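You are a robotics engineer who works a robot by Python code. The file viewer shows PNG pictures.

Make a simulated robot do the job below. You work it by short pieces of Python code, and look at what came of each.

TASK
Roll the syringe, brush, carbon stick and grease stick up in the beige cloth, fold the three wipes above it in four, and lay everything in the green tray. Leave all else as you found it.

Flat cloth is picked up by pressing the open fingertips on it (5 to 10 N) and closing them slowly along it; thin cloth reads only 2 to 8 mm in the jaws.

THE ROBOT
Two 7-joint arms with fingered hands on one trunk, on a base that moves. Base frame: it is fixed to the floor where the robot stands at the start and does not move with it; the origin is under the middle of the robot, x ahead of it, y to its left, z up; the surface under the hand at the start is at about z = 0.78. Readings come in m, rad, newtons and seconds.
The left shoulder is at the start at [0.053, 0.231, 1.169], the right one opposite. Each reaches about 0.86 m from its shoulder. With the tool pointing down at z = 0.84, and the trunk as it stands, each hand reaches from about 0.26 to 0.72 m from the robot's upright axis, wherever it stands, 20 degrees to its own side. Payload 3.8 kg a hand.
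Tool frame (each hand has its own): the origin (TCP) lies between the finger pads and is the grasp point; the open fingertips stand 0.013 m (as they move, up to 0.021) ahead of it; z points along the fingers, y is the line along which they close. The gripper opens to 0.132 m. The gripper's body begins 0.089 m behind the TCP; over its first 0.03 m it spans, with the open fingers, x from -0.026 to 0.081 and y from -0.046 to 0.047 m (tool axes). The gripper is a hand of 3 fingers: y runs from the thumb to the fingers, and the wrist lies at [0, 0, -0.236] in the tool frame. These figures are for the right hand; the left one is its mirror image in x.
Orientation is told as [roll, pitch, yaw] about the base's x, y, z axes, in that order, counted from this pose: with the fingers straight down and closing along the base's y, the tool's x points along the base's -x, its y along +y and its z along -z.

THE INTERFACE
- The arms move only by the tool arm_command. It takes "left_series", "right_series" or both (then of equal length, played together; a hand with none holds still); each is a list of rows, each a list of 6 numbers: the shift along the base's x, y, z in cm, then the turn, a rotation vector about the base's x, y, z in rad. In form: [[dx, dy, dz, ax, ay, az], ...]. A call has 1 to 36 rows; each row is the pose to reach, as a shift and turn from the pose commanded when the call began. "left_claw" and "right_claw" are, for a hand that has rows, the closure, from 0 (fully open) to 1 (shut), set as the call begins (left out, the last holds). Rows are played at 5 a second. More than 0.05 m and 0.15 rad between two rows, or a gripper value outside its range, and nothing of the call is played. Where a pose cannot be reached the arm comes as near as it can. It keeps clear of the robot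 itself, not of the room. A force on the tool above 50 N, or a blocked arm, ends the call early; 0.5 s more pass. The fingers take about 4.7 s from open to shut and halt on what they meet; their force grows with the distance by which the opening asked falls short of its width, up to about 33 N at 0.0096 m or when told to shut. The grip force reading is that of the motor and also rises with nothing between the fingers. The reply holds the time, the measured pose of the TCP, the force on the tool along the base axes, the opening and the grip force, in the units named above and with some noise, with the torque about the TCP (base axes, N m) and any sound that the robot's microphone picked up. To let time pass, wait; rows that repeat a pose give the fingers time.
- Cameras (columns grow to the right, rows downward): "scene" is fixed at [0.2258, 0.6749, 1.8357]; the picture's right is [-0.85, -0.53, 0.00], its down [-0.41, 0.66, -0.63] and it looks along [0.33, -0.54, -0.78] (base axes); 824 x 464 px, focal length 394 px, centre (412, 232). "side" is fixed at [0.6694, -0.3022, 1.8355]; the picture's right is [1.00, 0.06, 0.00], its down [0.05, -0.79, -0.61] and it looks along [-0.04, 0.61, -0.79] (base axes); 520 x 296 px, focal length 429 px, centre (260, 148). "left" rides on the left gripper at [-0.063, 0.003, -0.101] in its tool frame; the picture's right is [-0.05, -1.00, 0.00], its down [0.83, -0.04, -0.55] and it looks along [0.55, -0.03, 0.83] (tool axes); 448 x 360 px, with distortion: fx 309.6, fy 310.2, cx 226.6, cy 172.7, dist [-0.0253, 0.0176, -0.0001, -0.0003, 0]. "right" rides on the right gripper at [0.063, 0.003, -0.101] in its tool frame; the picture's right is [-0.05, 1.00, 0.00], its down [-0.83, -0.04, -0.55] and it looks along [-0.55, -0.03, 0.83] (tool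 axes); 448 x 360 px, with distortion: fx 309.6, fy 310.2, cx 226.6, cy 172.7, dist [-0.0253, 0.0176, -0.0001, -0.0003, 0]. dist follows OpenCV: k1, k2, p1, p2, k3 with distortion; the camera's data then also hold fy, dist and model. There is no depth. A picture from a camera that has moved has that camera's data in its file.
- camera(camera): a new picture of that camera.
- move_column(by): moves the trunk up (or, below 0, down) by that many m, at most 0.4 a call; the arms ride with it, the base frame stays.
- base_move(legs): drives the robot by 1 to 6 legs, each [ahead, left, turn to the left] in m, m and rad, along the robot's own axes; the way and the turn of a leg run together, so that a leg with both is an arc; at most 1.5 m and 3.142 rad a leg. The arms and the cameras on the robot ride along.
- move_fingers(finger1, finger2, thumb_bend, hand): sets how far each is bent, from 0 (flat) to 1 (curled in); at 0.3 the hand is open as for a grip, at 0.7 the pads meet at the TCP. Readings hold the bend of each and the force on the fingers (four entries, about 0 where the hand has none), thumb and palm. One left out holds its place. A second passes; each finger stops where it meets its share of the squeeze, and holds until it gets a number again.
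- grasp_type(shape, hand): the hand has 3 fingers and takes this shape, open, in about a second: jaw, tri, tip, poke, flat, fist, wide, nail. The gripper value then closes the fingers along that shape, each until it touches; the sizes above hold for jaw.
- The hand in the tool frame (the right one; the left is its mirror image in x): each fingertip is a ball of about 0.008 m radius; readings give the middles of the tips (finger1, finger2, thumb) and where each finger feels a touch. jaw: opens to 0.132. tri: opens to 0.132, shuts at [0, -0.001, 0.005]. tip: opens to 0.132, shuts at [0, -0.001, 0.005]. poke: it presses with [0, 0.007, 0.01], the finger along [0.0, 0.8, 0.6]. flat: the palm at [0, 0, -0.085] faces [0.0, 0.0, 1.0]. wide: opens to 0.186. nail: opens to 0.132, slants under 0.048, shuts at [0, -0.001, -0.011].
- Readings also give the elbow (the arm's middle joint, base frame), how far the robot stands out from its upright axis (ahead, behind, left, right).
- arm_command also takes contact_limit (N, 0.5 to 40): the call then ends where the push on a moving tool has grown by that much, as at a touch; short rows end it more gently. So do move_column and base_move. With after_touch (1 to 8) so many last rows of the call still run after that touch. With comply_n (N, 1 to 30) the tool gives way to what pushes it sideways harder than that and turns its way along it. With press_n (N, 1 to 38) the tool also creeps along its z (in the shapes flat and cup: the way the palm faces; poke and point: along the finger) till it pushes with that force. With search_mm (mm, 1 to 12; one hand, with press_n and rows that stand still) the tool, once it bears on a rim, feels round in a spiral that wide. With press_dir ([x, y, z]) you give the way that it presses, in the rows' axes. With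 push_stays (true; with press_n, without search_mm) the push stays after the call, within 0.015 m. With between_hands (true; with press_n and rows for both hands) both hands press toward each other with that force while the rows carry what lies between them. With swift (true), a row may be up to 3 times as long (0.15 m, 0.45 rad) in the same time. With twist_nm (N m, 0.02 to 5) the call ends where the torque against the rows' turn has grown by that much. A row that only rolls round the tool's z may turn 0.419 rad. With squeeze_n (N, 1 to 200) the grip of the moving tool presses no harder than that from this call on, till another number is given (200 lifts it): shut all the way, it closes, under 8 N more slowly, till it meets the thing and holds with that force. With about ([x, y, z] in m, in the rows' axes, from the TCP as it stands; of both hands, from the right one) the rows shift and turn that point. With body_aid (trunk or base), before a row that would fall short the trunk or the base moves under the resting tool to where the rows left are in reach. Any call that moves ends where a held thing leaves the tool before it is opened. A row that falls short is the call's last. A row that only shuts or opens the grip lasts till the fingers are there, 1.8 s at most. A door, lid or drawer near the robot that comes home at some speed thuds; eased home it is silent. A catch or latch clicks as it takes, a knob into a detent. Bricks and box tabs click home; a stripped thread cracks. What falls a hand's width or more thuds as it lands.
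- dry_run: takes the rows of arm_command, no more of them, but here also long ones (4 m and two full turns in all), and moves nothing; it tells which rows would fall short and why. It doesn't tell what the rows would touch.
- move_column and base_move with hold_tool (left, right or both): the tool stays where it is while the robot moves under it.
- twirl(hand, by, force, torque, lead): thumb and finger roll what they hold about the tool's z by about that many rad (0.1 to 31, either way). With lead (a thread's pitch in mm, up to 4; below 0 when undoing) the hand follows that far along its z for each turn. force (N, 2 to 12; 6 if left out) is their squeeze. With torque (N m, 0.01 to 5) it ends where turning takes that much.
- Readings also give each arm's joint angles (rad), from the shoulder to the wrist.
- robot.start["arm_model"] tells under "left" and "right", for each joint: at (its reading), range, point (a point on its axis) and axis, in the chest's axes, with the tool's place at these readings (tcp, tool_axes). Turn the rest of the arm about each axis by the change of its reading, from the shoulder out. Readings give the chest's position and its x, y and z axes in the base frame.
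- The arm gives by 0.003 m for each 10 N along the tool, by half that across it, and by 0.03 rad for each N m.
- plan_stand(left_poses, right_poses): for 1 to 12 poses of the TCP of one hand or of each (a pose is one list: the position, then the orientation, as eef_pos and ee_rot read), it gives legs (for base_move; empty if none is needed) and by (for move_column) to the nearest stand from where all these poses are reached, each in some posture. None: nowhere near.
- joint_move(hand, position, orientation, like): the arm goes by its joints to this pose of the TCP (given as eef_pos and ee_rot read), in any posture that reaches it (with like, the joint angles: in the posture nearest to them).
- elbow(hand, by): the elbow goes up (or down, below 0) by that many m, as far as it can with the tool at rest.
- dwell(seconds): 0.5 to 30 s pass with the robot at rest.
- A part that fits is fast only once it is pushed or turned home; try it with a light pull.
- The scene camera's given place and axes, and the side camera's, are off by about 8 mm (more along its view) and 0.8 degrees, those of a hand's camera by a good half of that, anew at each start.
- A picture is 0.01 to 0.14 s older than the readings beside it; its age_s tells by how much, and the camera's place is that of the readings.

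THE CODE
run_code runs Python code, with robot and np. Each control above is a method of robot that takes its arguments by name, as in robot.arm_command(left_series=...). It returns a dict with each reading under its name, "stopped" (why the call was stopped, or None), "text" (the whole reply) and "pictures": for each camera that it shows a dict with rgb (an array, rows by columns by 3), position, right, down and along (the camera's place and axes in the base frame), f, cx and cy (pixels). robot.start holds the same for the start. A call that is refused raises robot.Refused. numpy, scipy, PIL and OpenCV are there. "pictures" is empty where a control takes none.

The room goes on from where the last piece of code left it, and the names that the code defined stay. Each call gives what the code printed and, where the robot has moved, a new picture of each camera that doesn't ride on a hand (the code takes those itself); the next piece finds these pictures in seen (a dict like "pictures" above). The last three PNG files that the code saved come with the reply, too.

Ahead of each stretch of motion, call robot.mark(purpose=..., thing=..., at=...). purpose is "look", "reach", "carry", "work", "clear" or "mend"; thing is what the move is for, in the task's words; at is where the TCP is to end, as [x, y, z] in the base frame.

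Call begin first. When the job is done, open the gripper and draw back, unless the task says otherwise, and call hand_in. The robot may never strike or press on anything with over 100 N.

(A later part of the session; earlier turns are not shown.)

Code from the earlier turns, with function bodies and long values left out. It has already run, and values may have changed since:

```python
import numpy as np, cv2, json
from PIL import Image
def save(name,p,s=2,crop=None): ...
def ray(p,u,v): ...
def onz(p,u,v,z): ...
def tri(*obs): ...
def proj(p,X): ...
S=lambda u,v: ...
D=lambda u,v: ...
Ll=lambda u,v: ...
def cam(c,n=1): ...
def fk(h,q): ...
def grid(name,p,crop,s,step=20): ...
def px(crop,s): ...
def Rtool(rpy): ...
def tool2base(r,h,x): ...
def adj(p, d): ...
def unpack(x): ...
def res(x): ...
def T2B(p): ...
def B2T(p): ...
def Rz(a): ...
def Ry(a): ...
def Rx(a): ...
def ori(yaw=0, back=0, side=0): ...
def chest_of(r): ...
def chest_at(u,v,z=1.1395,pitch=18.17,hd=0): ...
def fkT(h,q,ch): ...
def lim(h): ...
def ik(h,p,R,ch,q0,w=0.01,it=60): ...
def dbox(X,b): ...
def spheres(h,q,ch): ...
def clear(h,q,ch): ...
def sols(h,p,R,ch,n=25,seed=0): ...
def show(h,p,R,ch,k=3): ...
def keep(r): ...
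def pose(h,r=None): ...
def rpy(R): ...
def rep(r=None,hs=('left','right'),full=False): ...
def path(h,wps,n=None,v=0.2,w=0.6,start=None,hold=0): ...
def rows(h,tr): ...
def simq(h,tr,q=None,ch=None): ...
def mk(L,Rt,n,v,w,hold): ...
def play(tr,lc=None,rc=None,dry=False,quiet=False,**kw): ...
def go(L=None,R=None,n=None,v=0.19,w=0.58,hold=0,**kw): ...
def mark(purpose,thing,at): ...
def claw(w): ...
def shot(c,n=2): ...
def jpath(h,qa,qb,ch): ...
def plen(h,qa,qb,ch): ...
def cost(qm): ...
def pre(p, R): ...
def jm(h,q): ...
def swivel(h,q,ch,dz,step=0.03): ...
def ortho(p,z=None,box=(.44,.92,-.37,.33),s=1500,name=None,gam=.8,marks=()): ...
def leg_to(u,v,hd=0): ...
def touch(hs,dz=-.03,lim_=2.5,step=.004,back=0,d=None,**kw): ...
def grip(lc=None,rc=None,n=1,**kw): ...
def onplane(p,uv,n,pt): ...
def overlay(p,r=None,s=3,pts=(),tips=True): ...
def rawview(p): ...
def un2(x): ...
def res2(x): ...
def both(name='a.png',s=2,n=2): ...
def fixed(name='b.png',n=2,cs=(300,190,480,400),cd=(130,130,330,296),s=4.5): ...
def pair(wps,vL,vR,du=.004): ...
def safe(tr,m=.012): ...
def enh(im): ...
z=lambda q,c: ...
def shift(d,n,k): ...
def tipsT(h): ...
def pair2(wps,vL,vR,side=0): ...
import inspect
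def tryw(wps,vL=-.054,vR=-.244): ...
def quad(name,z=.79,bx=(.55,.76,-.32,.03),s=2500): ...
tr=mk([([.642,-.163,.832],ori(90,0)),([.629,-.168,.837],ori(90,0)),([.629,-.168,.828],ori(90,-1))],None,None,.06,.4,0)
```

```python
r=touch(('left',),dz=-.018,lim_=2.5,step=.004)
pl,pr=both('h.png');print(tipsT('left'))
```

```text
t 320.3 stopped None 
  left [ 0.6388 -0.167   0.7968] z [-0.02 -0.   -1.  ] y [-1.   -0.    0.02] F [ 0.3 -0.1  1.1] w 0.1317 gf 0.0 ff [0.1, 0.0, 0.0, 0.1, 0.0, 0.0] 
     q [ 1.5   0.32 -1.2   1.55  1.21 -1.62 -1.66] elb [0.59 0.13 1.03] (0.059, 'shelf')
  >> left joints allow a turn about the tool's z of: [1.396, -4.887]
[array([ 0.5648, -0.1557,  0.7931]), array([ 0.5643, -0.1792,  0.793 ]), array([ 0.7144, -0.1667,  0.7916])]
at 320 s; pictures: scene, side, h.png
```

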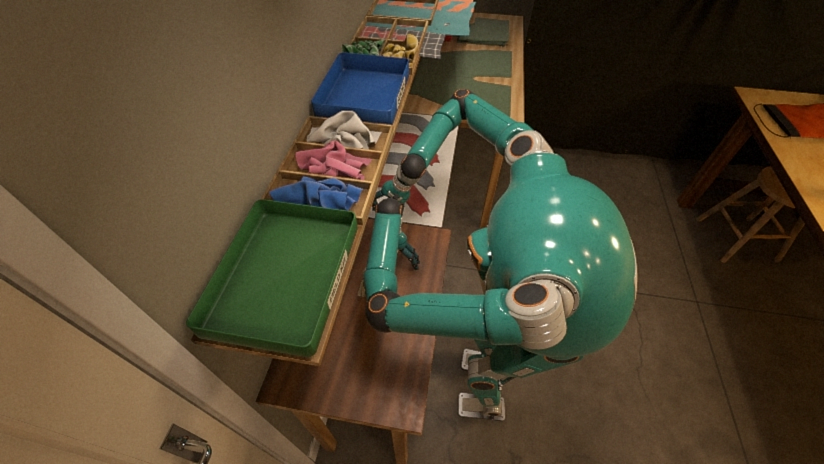

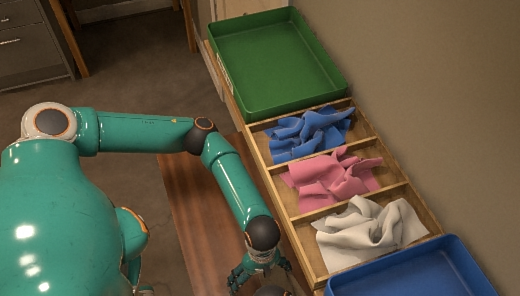

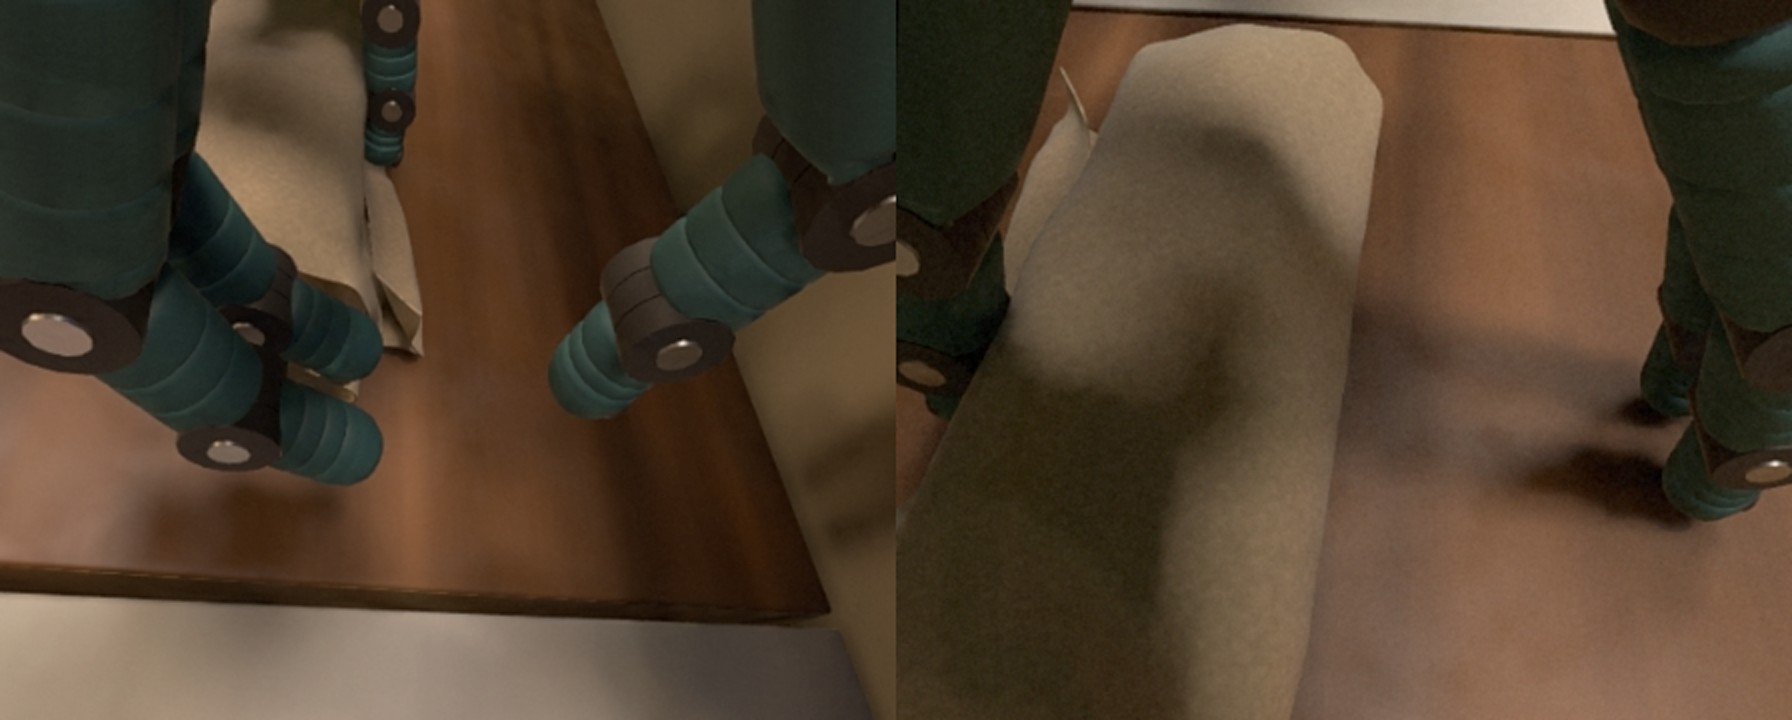

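```python
go(L=[([.640,-.167,.7955],ori(90,-1.5)),([.66,-.167,.7955],ori(90,-1.5))],v=.03)
pl,pr=both('g.png',n=1)
```

```text
t 322.0 stopped None 
  left [ 0.6598 -0.1677  0.7966] z [-0.02 -0.   -1.  ] y [-1.    0.    0.02] F [-1.1 -0.2  2.9] w 0.1317 gf 0.0 ff [0.1, 0.0, 0.1, 0.0, 0.0, 0.0] 
     q [ 1.52  0.31 -1.18  1.46  1.22 -1.61 -1.73] elb [0.59 0.12 1.03] (0.053, 'shelf')
  >> left joints allow a turn about the tool's z of: [1.222, -5.061]
at 322 s; pictures: scene, side, g.png
```

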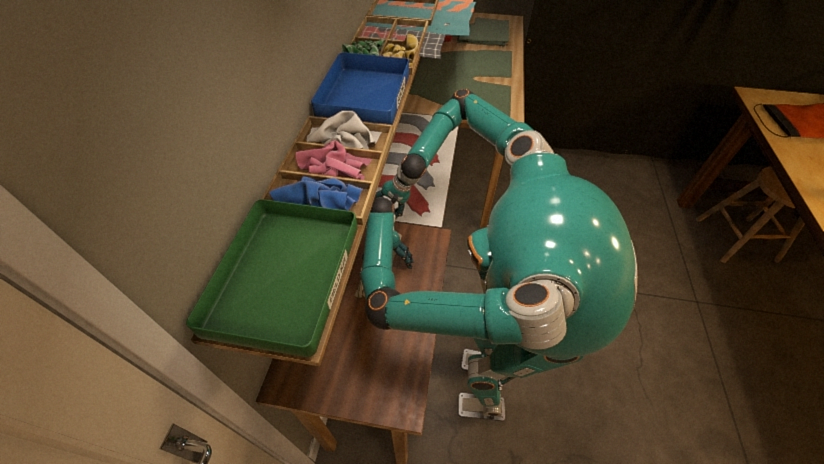

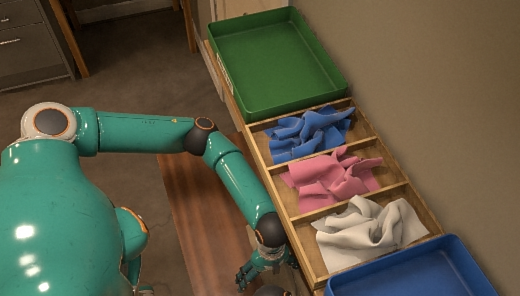

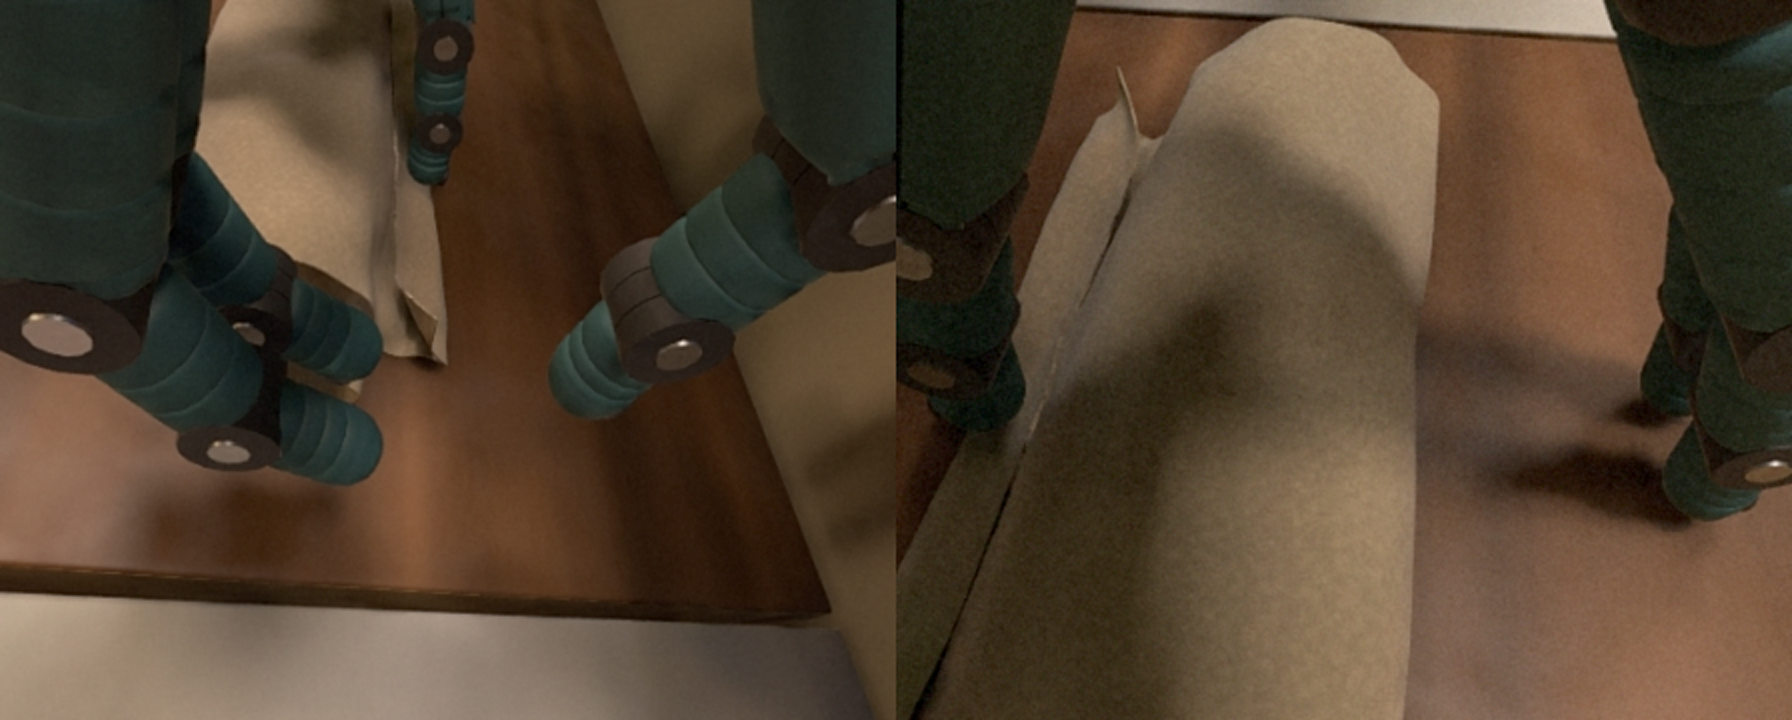

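```python
go(L=[([.695,-.167,.7957],ori(90,-1.5))],v=.03)
pl,pr=both('h.png');quad('a.png',z=.79,bx=(.58,.81,-.32,.03))
```

```text
t 324.0 stopped None 
  left [ 0.6952 -0.1677  0.7968] z [-0.02  0.   -1.  ] y [-1.    0.    0.02] F [-0.8 -0.2  4.3] w 0.1317 gf 0.1 ff [0.0, 0.0, 0.0, 0.1, 0.0, 0.0] 
     q [ 1.55  0.28 -1.18  1.3   1.23 -1.58 -1.85] elb [0.59 0.11 1.04] (0.046, 'shelf')
  >> left joints allow a turn about the tool's z of: [1.047, -5.236]
at 324 s; pictures: scene, side, h.png, a.png
```

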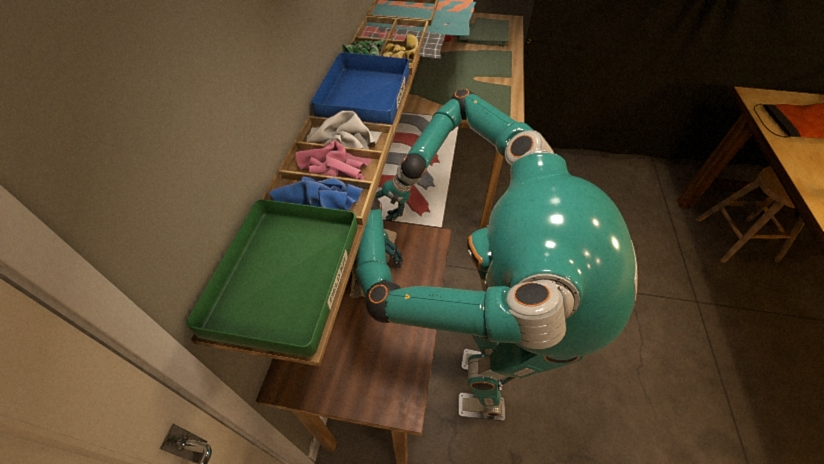

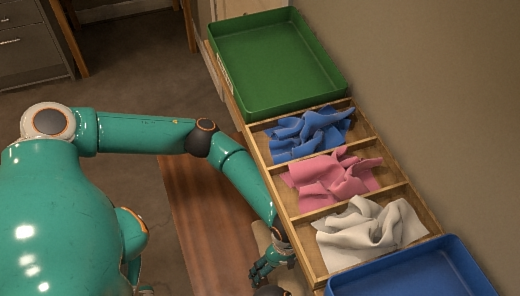

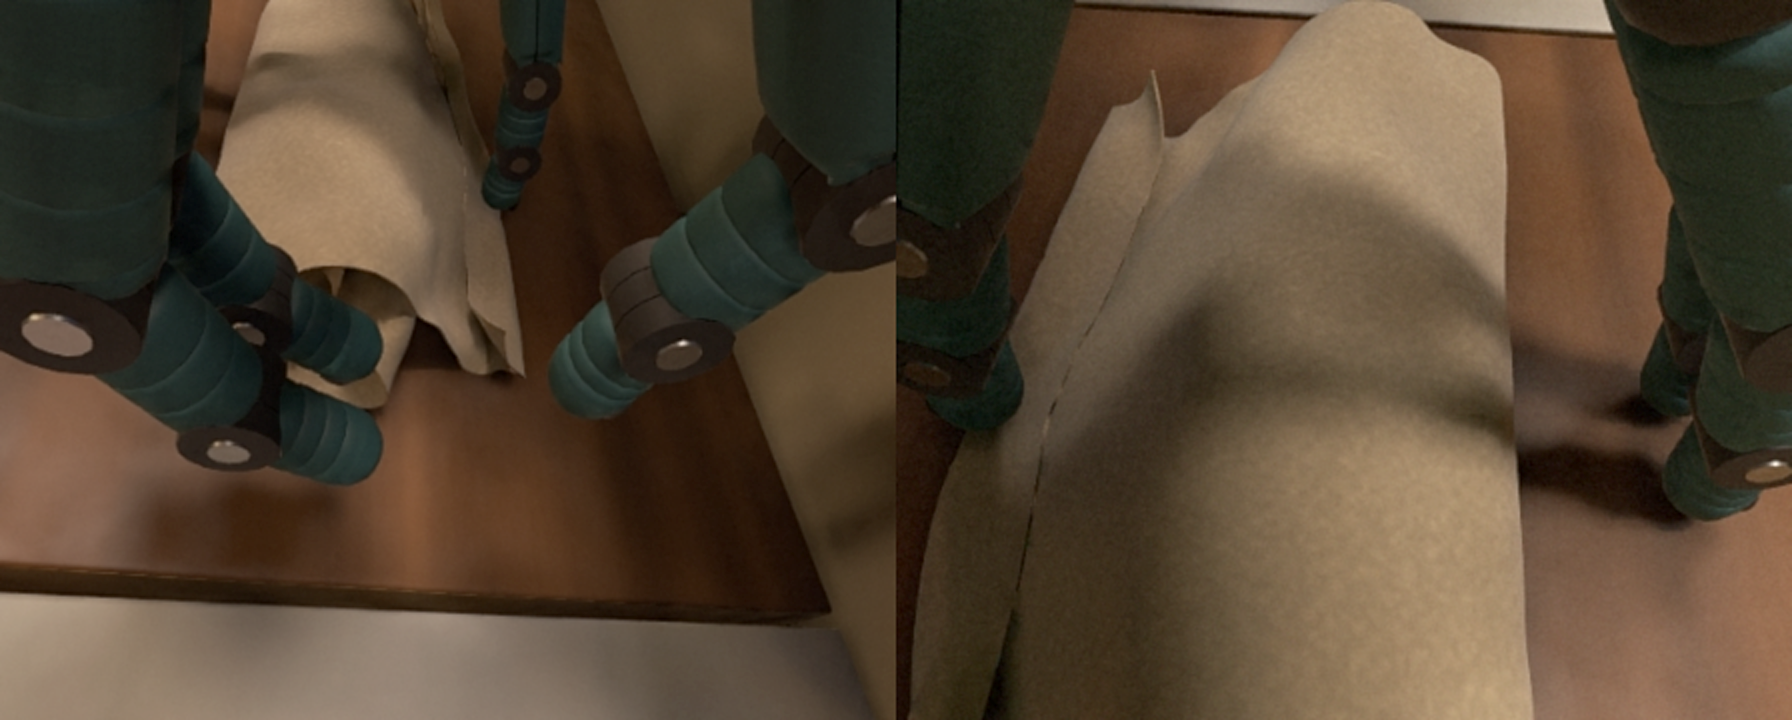

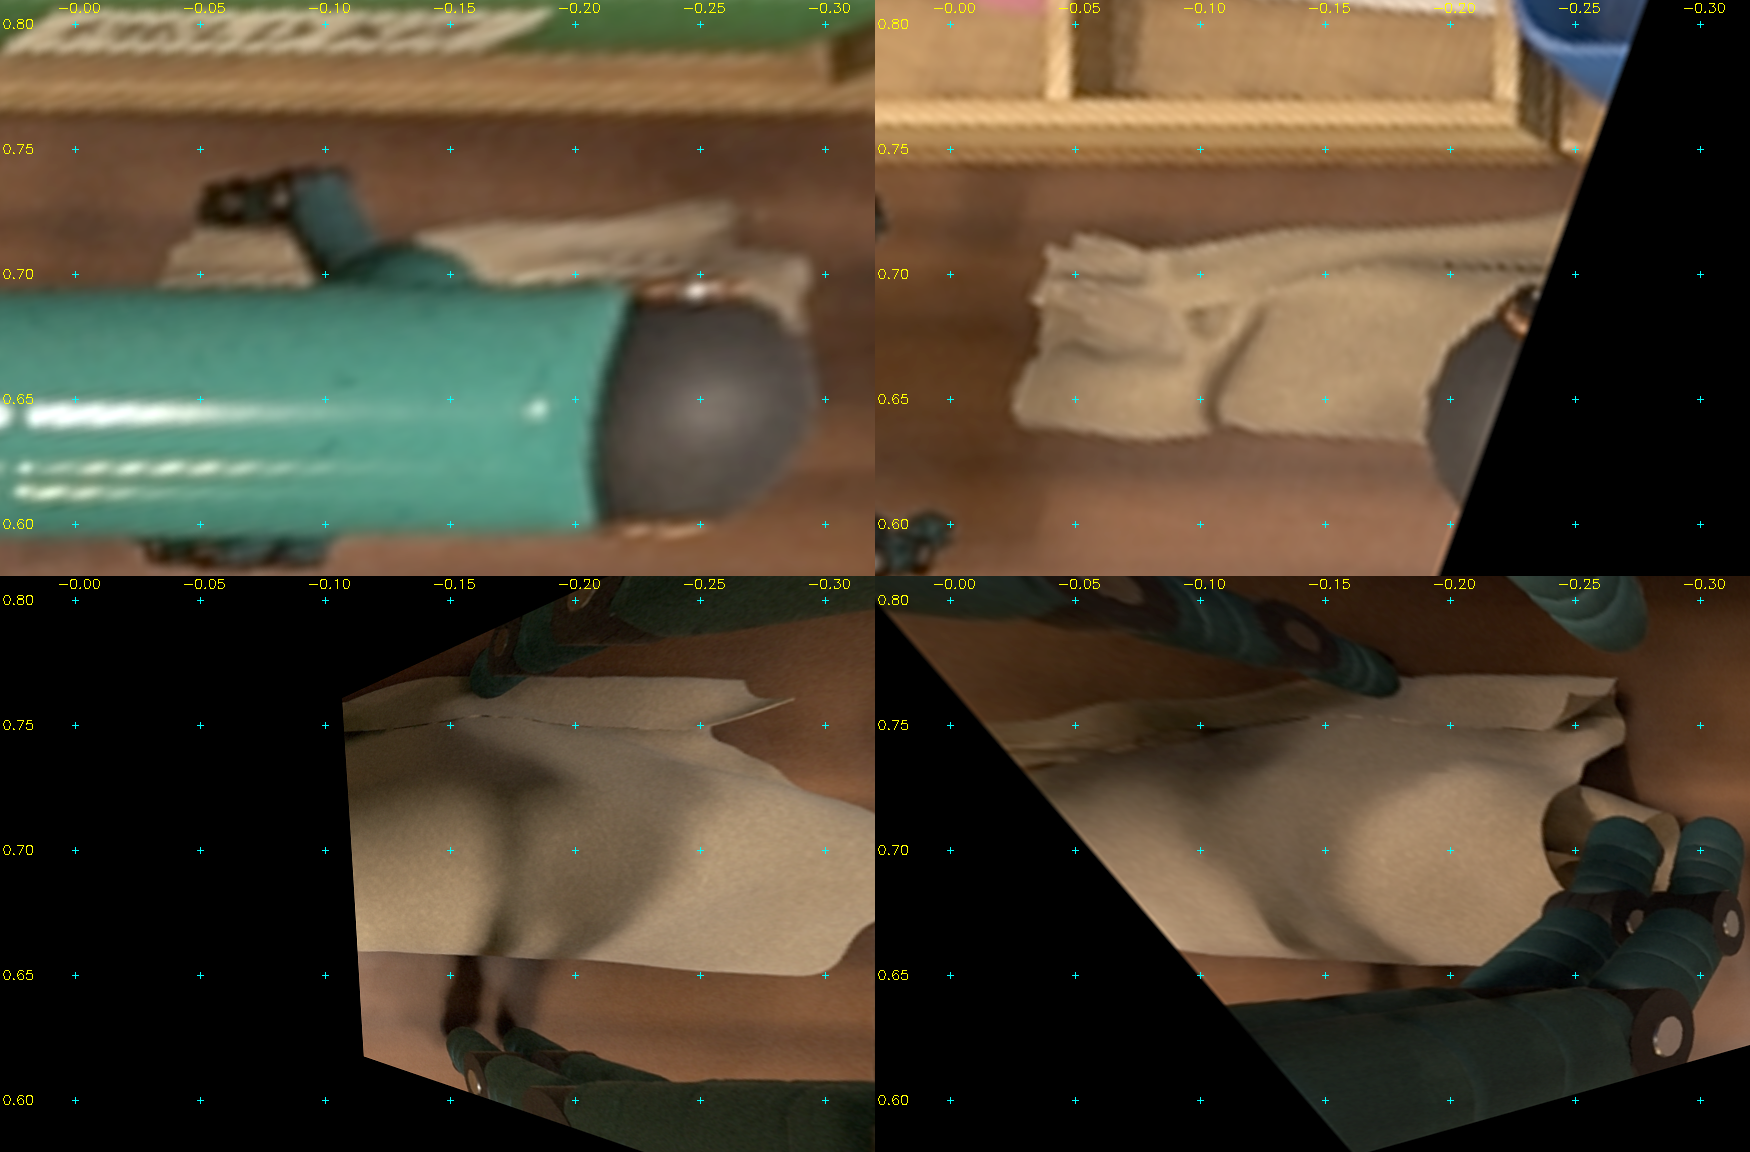

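```python
mark('reach','beige cloth roll',[.689,-.16,.80])
go(L=[([.695,-.166,.807],ori(90,1))],v=.05,quiet=True)
go(L=[([.692,-.162,.808],ori(89,3)),([.689,-.160,.8008],ori(88.5,4))],n=9,lc=claw(.082))
pl,pr=both('g.png',n=1)
grip(lc=claw(.030),n=6,squeeze_n=6)
pl,pr=both('h.png');print(tipsT('left'))
```

```text
t 327.2 stopped None 
  left [ 0.6888 -0.1607  0.8007] z [ 0.07  0.   -1.  ] y [-1.    0.02 -0.07] F [ 0.1 -0.2 -0.2] w 0.0824 gf 0.2 ff [0.0, 0.0, 0.0, 0.0, 0.0, 0.0] 
     q [ 1.53  0.33 -1.2   1.46  1.16 -1.58 -1.77] elb [0.59 0.13 1.04] (0.048, 'shelf')
  >> left joints allow a turn about the tool's z of: [1.222, -5.061]
t 329.5 stopped None 
  left [ 0.6887 -0.1608  0.8007] z [ 0.07  0.   -1.  ] y [-1.    0.02 -0.07] F [ 1.5 -0.4 -0.1] w 0.0565 gf 6.5 ff [0.1, 0.0, 0.1, 0.1, 2.6, 0.0] 
     q [ 1.53  0.33 -1.2   1.46  1.16 -1.58 -1.77] elb [0.59 0.13 1.04] (0.048, 'shelf')
  >> left joints allow a turn about the tool's z of: [1.222, -5.061]
[array([ 0.6557, -0.1487,  0.7932]), array([ 0.6548, -0.1714,  0.7935]), array([ 0.7296, -0.1616,  0.7994])]
at 332 s; pictures: scene, side, g.png, h.png
```

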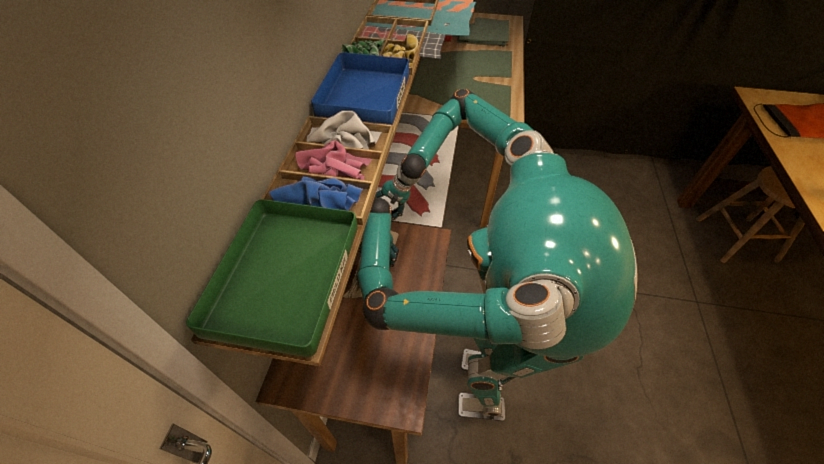

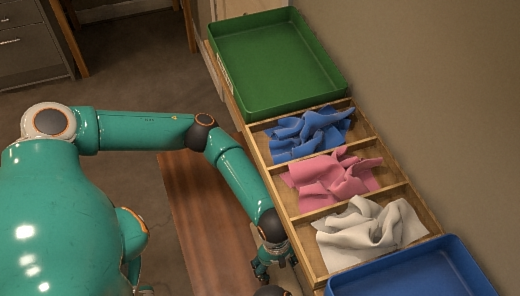

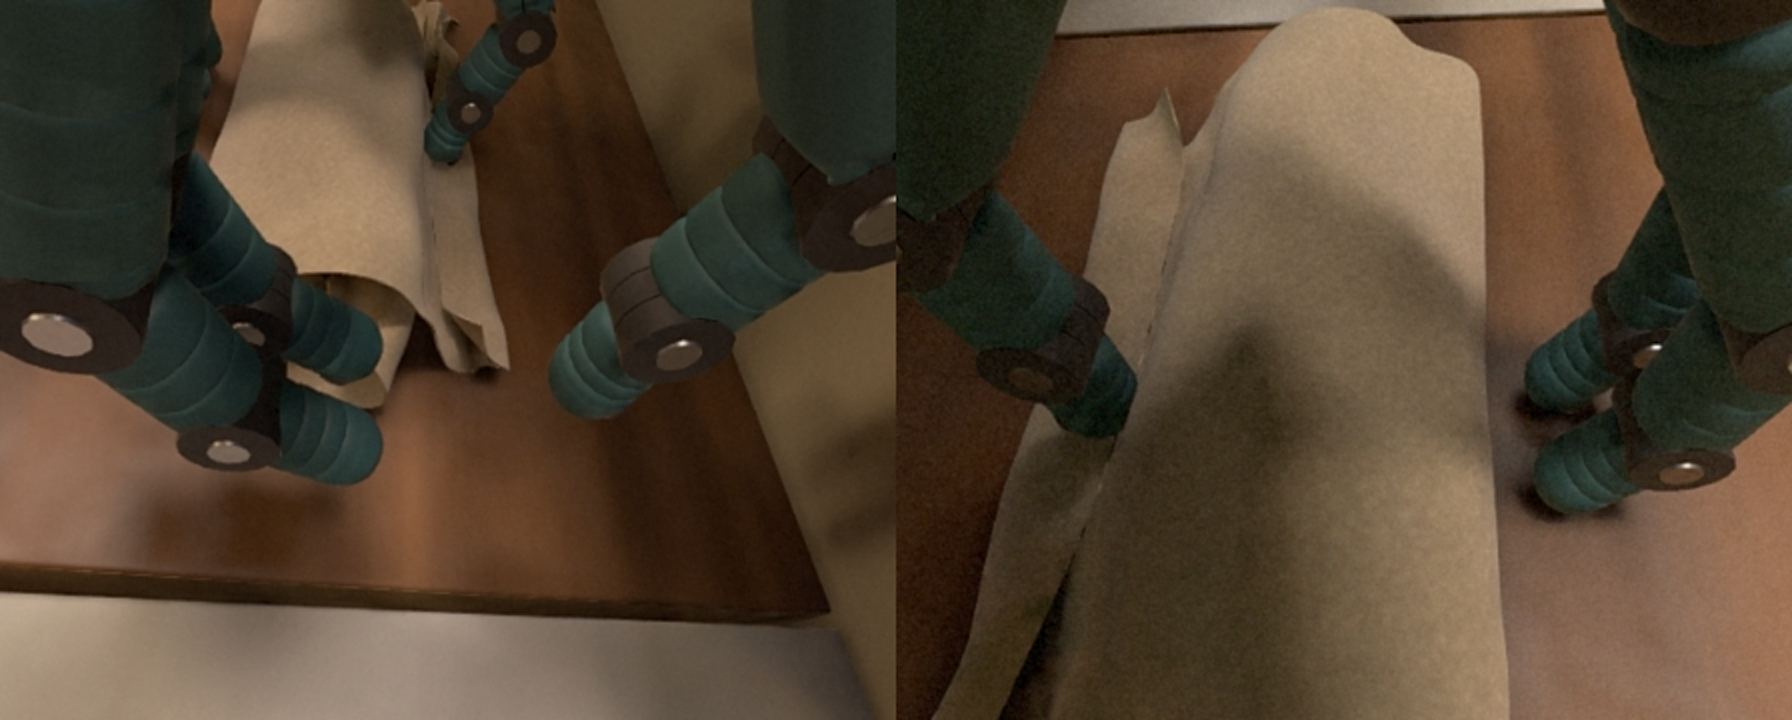

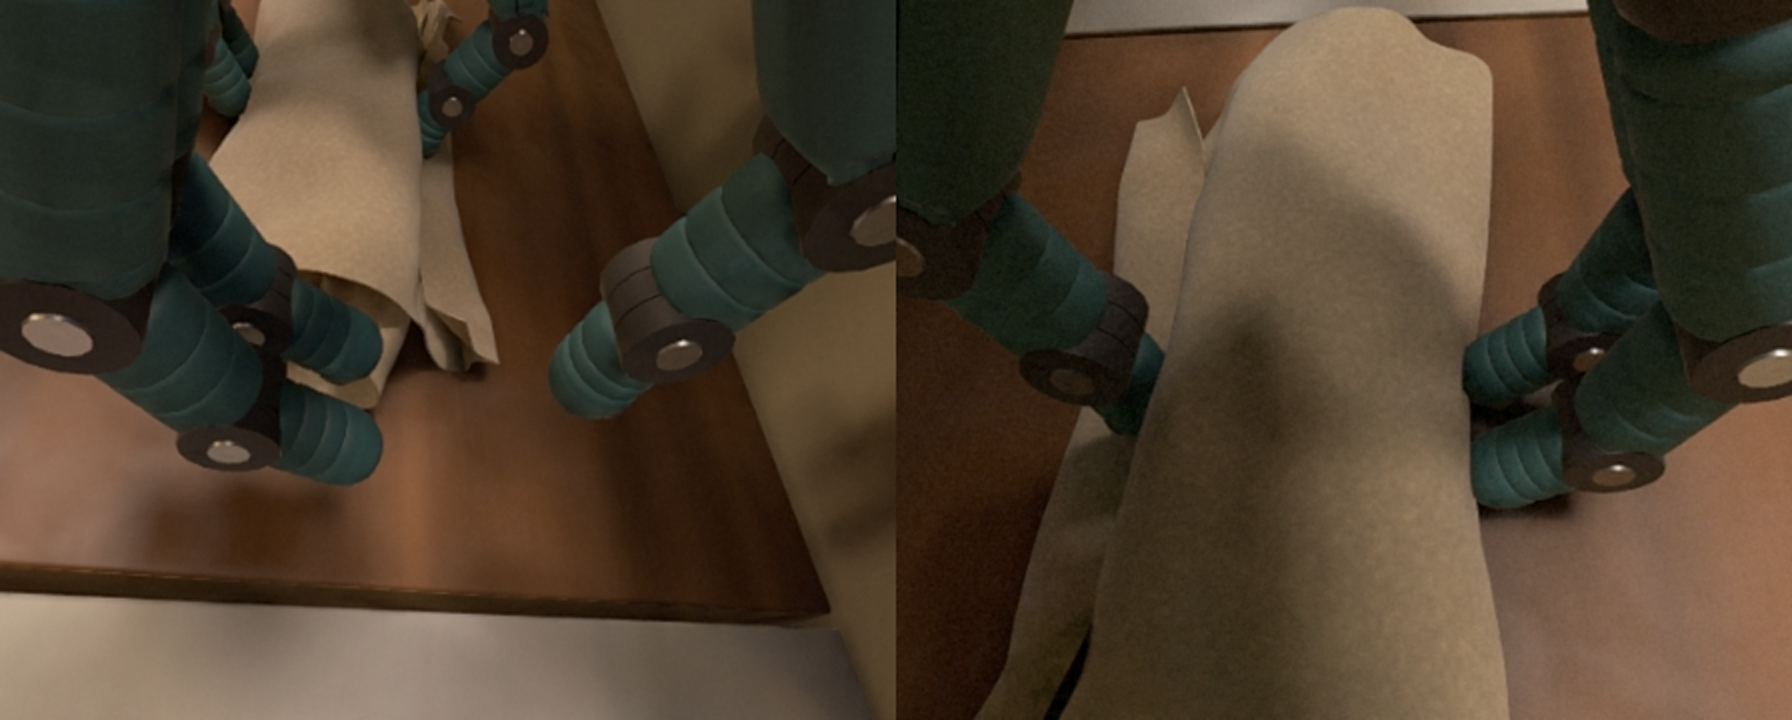

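```python
mark('work','beige cloth roll',[.76,-.16,.805])
tr=mk([([.689,-.160,.82],ori(88.5,5)),([.685,-.160,.852],ori(89,13))],None,None,.05,.3,0)
if safe(tr):
    play(tr)
    pl,pr=both('h.png');fixed('f.png',n=2,cs=(340,215,430,325),cd=(225,190,315,296),s=8.5)
```

```text
sim left 8 (array([ 1.6 ,  0.38, -1.19,  1.66,  1.09, -1.65, -1.62]), array([0.6 , 0.14, 1.07]), (0.015, 'shelf'), np.float64(0.0002))
t 333.8 stopped None 
  left [ 0.6847 -0.1591  0.8523] z [ 0.23 -0.   -0.97] y [-0.97  0.02 -0.23] F [ 0.2 -0.3 -1.6] w 0.0563 gf 6.4 ff [0.1, 0.2, 0.0, 0.0, 3.0, 0.0] 
     q [ 1.6   0.39 -1.19  1.67  1.09 -1.65 -1.62] elb [0.6  0.14 1.06] (0.015, 'shelf')
  >> left joints allow a turn about the tool's z of: [1.396, -4.887]
at 339 s; pictures: scene, side, h.png, f.png
```

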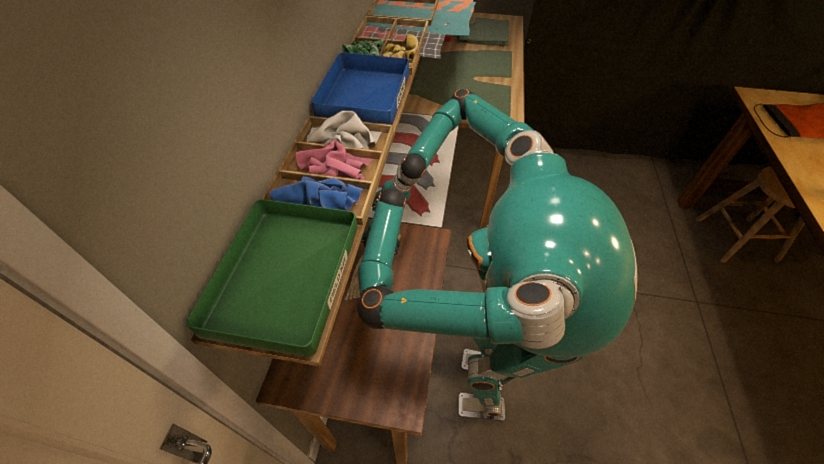

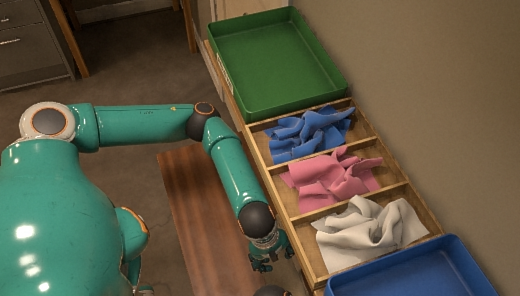

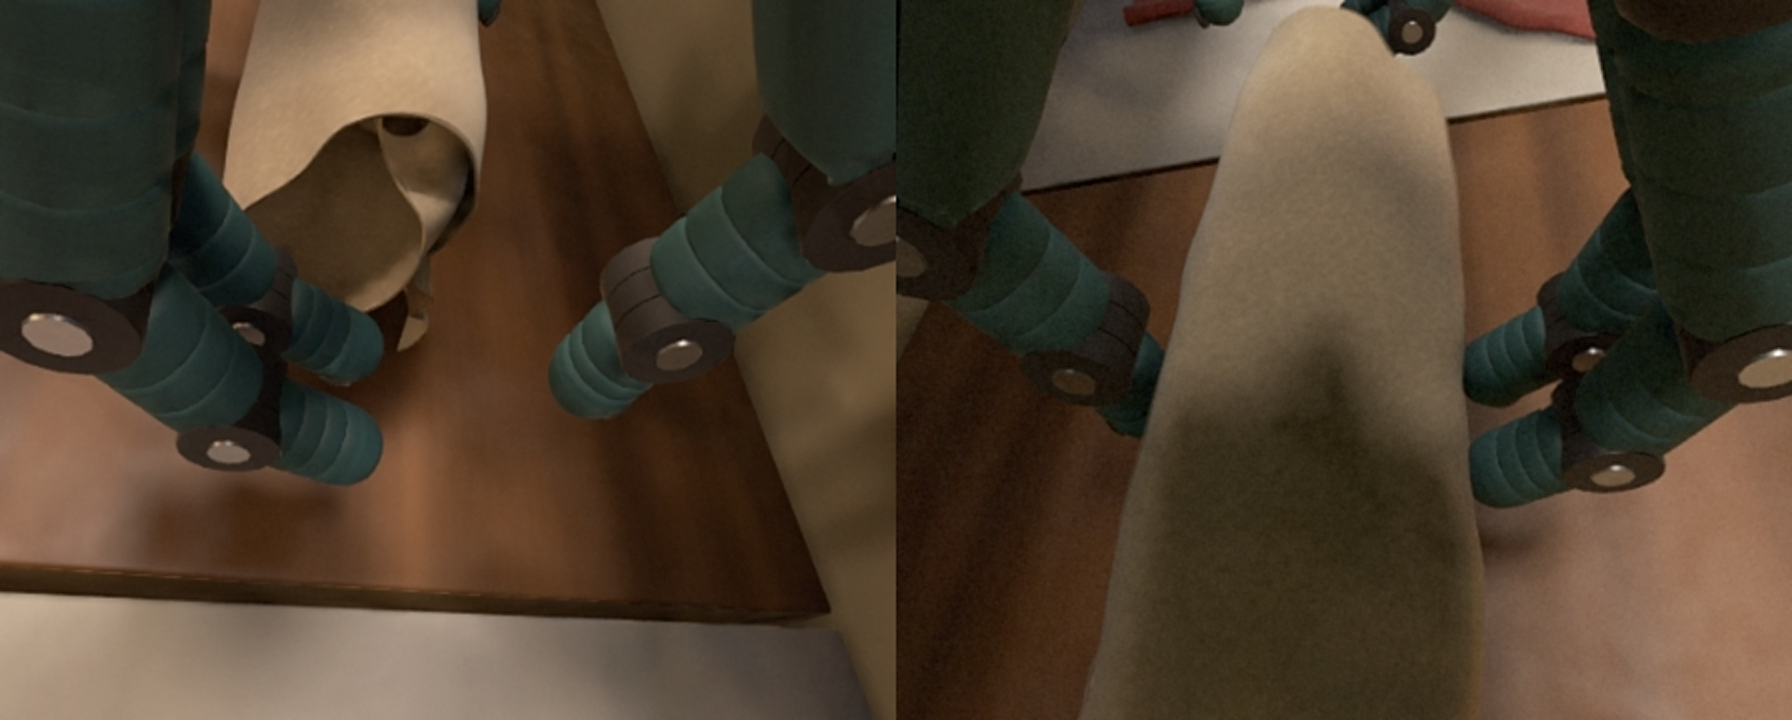

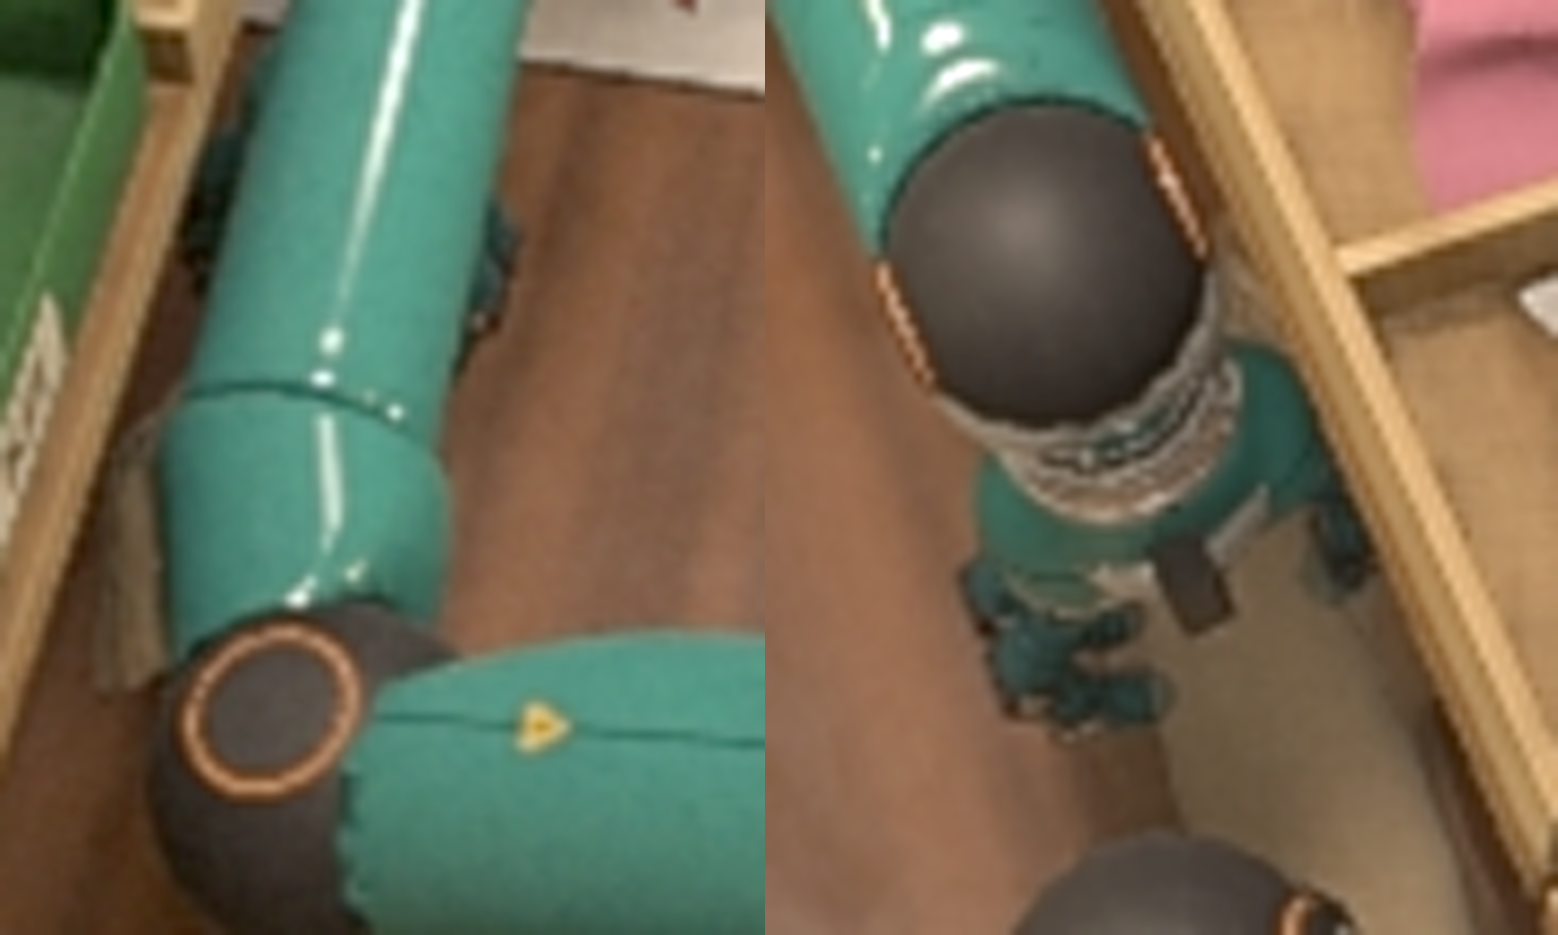

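```python
pr=shot('right',4)
im=pr['rgb'][::-1,::-1][20:210,90:270]
Image.fromarray((255*(cv2.resize(im,None,fx=6,fy=6,interpolation=cv2.INTER_CUBIC)/255.)**.6).astype(np.uint8)).save('a.png')
for nm,(x,y) in dict(tip=(400,349),a=(425,320),b=(430,255),top=(410,115),bot=(365,310),far=(478,170)).items():
    px=(447.5-x/2,359.5-y/2)
    print(nm,[np.round(onz(pr,px,z),3) for z in (.785,.80,.83)])
```

```text
Traceback (most recent call last):
  File "code94", line 6, in <module>
    print(nm,[np.round(onz(pr,px,z),3) for z in (.785,.80,.83)])
                       ~~~^^^^^^^^^
TypeError: onz() missing 1 required positional argument: 'z'
at 339 s; pictures: a.png
```

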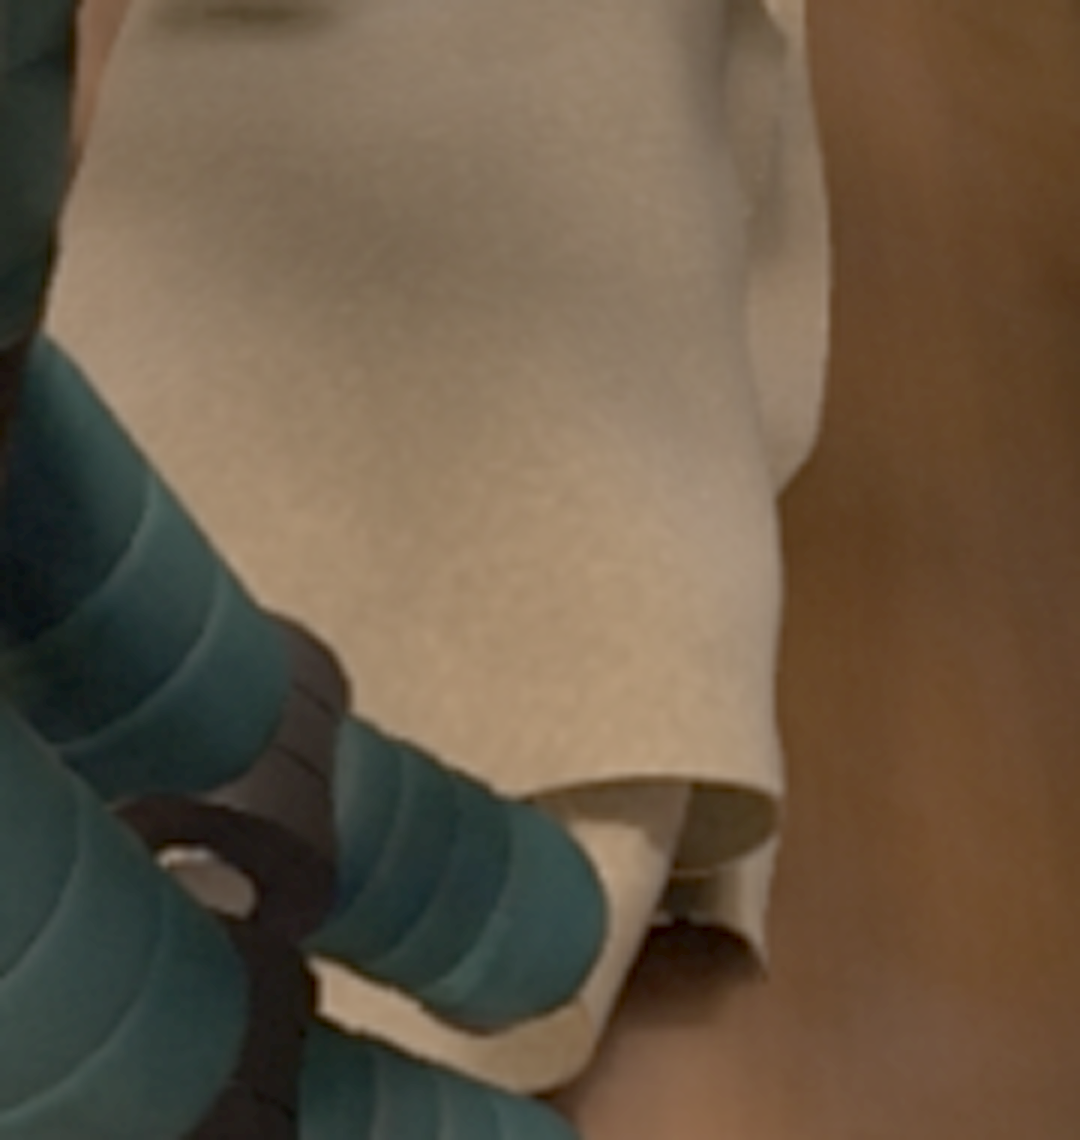

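```python
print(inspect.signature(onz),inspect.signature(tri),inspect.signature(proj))
r=keep(robot.dwell(0.5));rep(r)
pl,pr=both('h.png');fixed('f.png',n=2,cs=(340,215,430,325),cd=(225,190,315,296),s=8.5);quad('a.png',z=.795,bx=(.58,.81,-.32,.03))
```

```text
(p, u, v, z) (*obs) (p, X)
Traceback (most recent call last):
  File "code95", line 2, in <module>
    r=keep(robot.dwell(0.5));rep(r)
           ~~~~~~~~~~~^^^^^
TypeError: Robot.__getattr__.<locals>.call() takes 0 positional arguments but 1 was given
at 339 s; pictures: none, as the robot has not moved
```

```python
pl,pr=both('h.png');fixed('f.png',n=2,cs=(340,215,430,325),cd=(225,190,315,296),s=8.5);quad('a.png',z=.795,bx=(.58,.81,-.32,.03))
r=robot.camera(camera='left');print({k:v for k,v in r.items() if k not in('pictures','text')})
```

```text
{'stopped': None, 'taken': ''}
at 339 s; pictures: h.png, f.png, a.png
```

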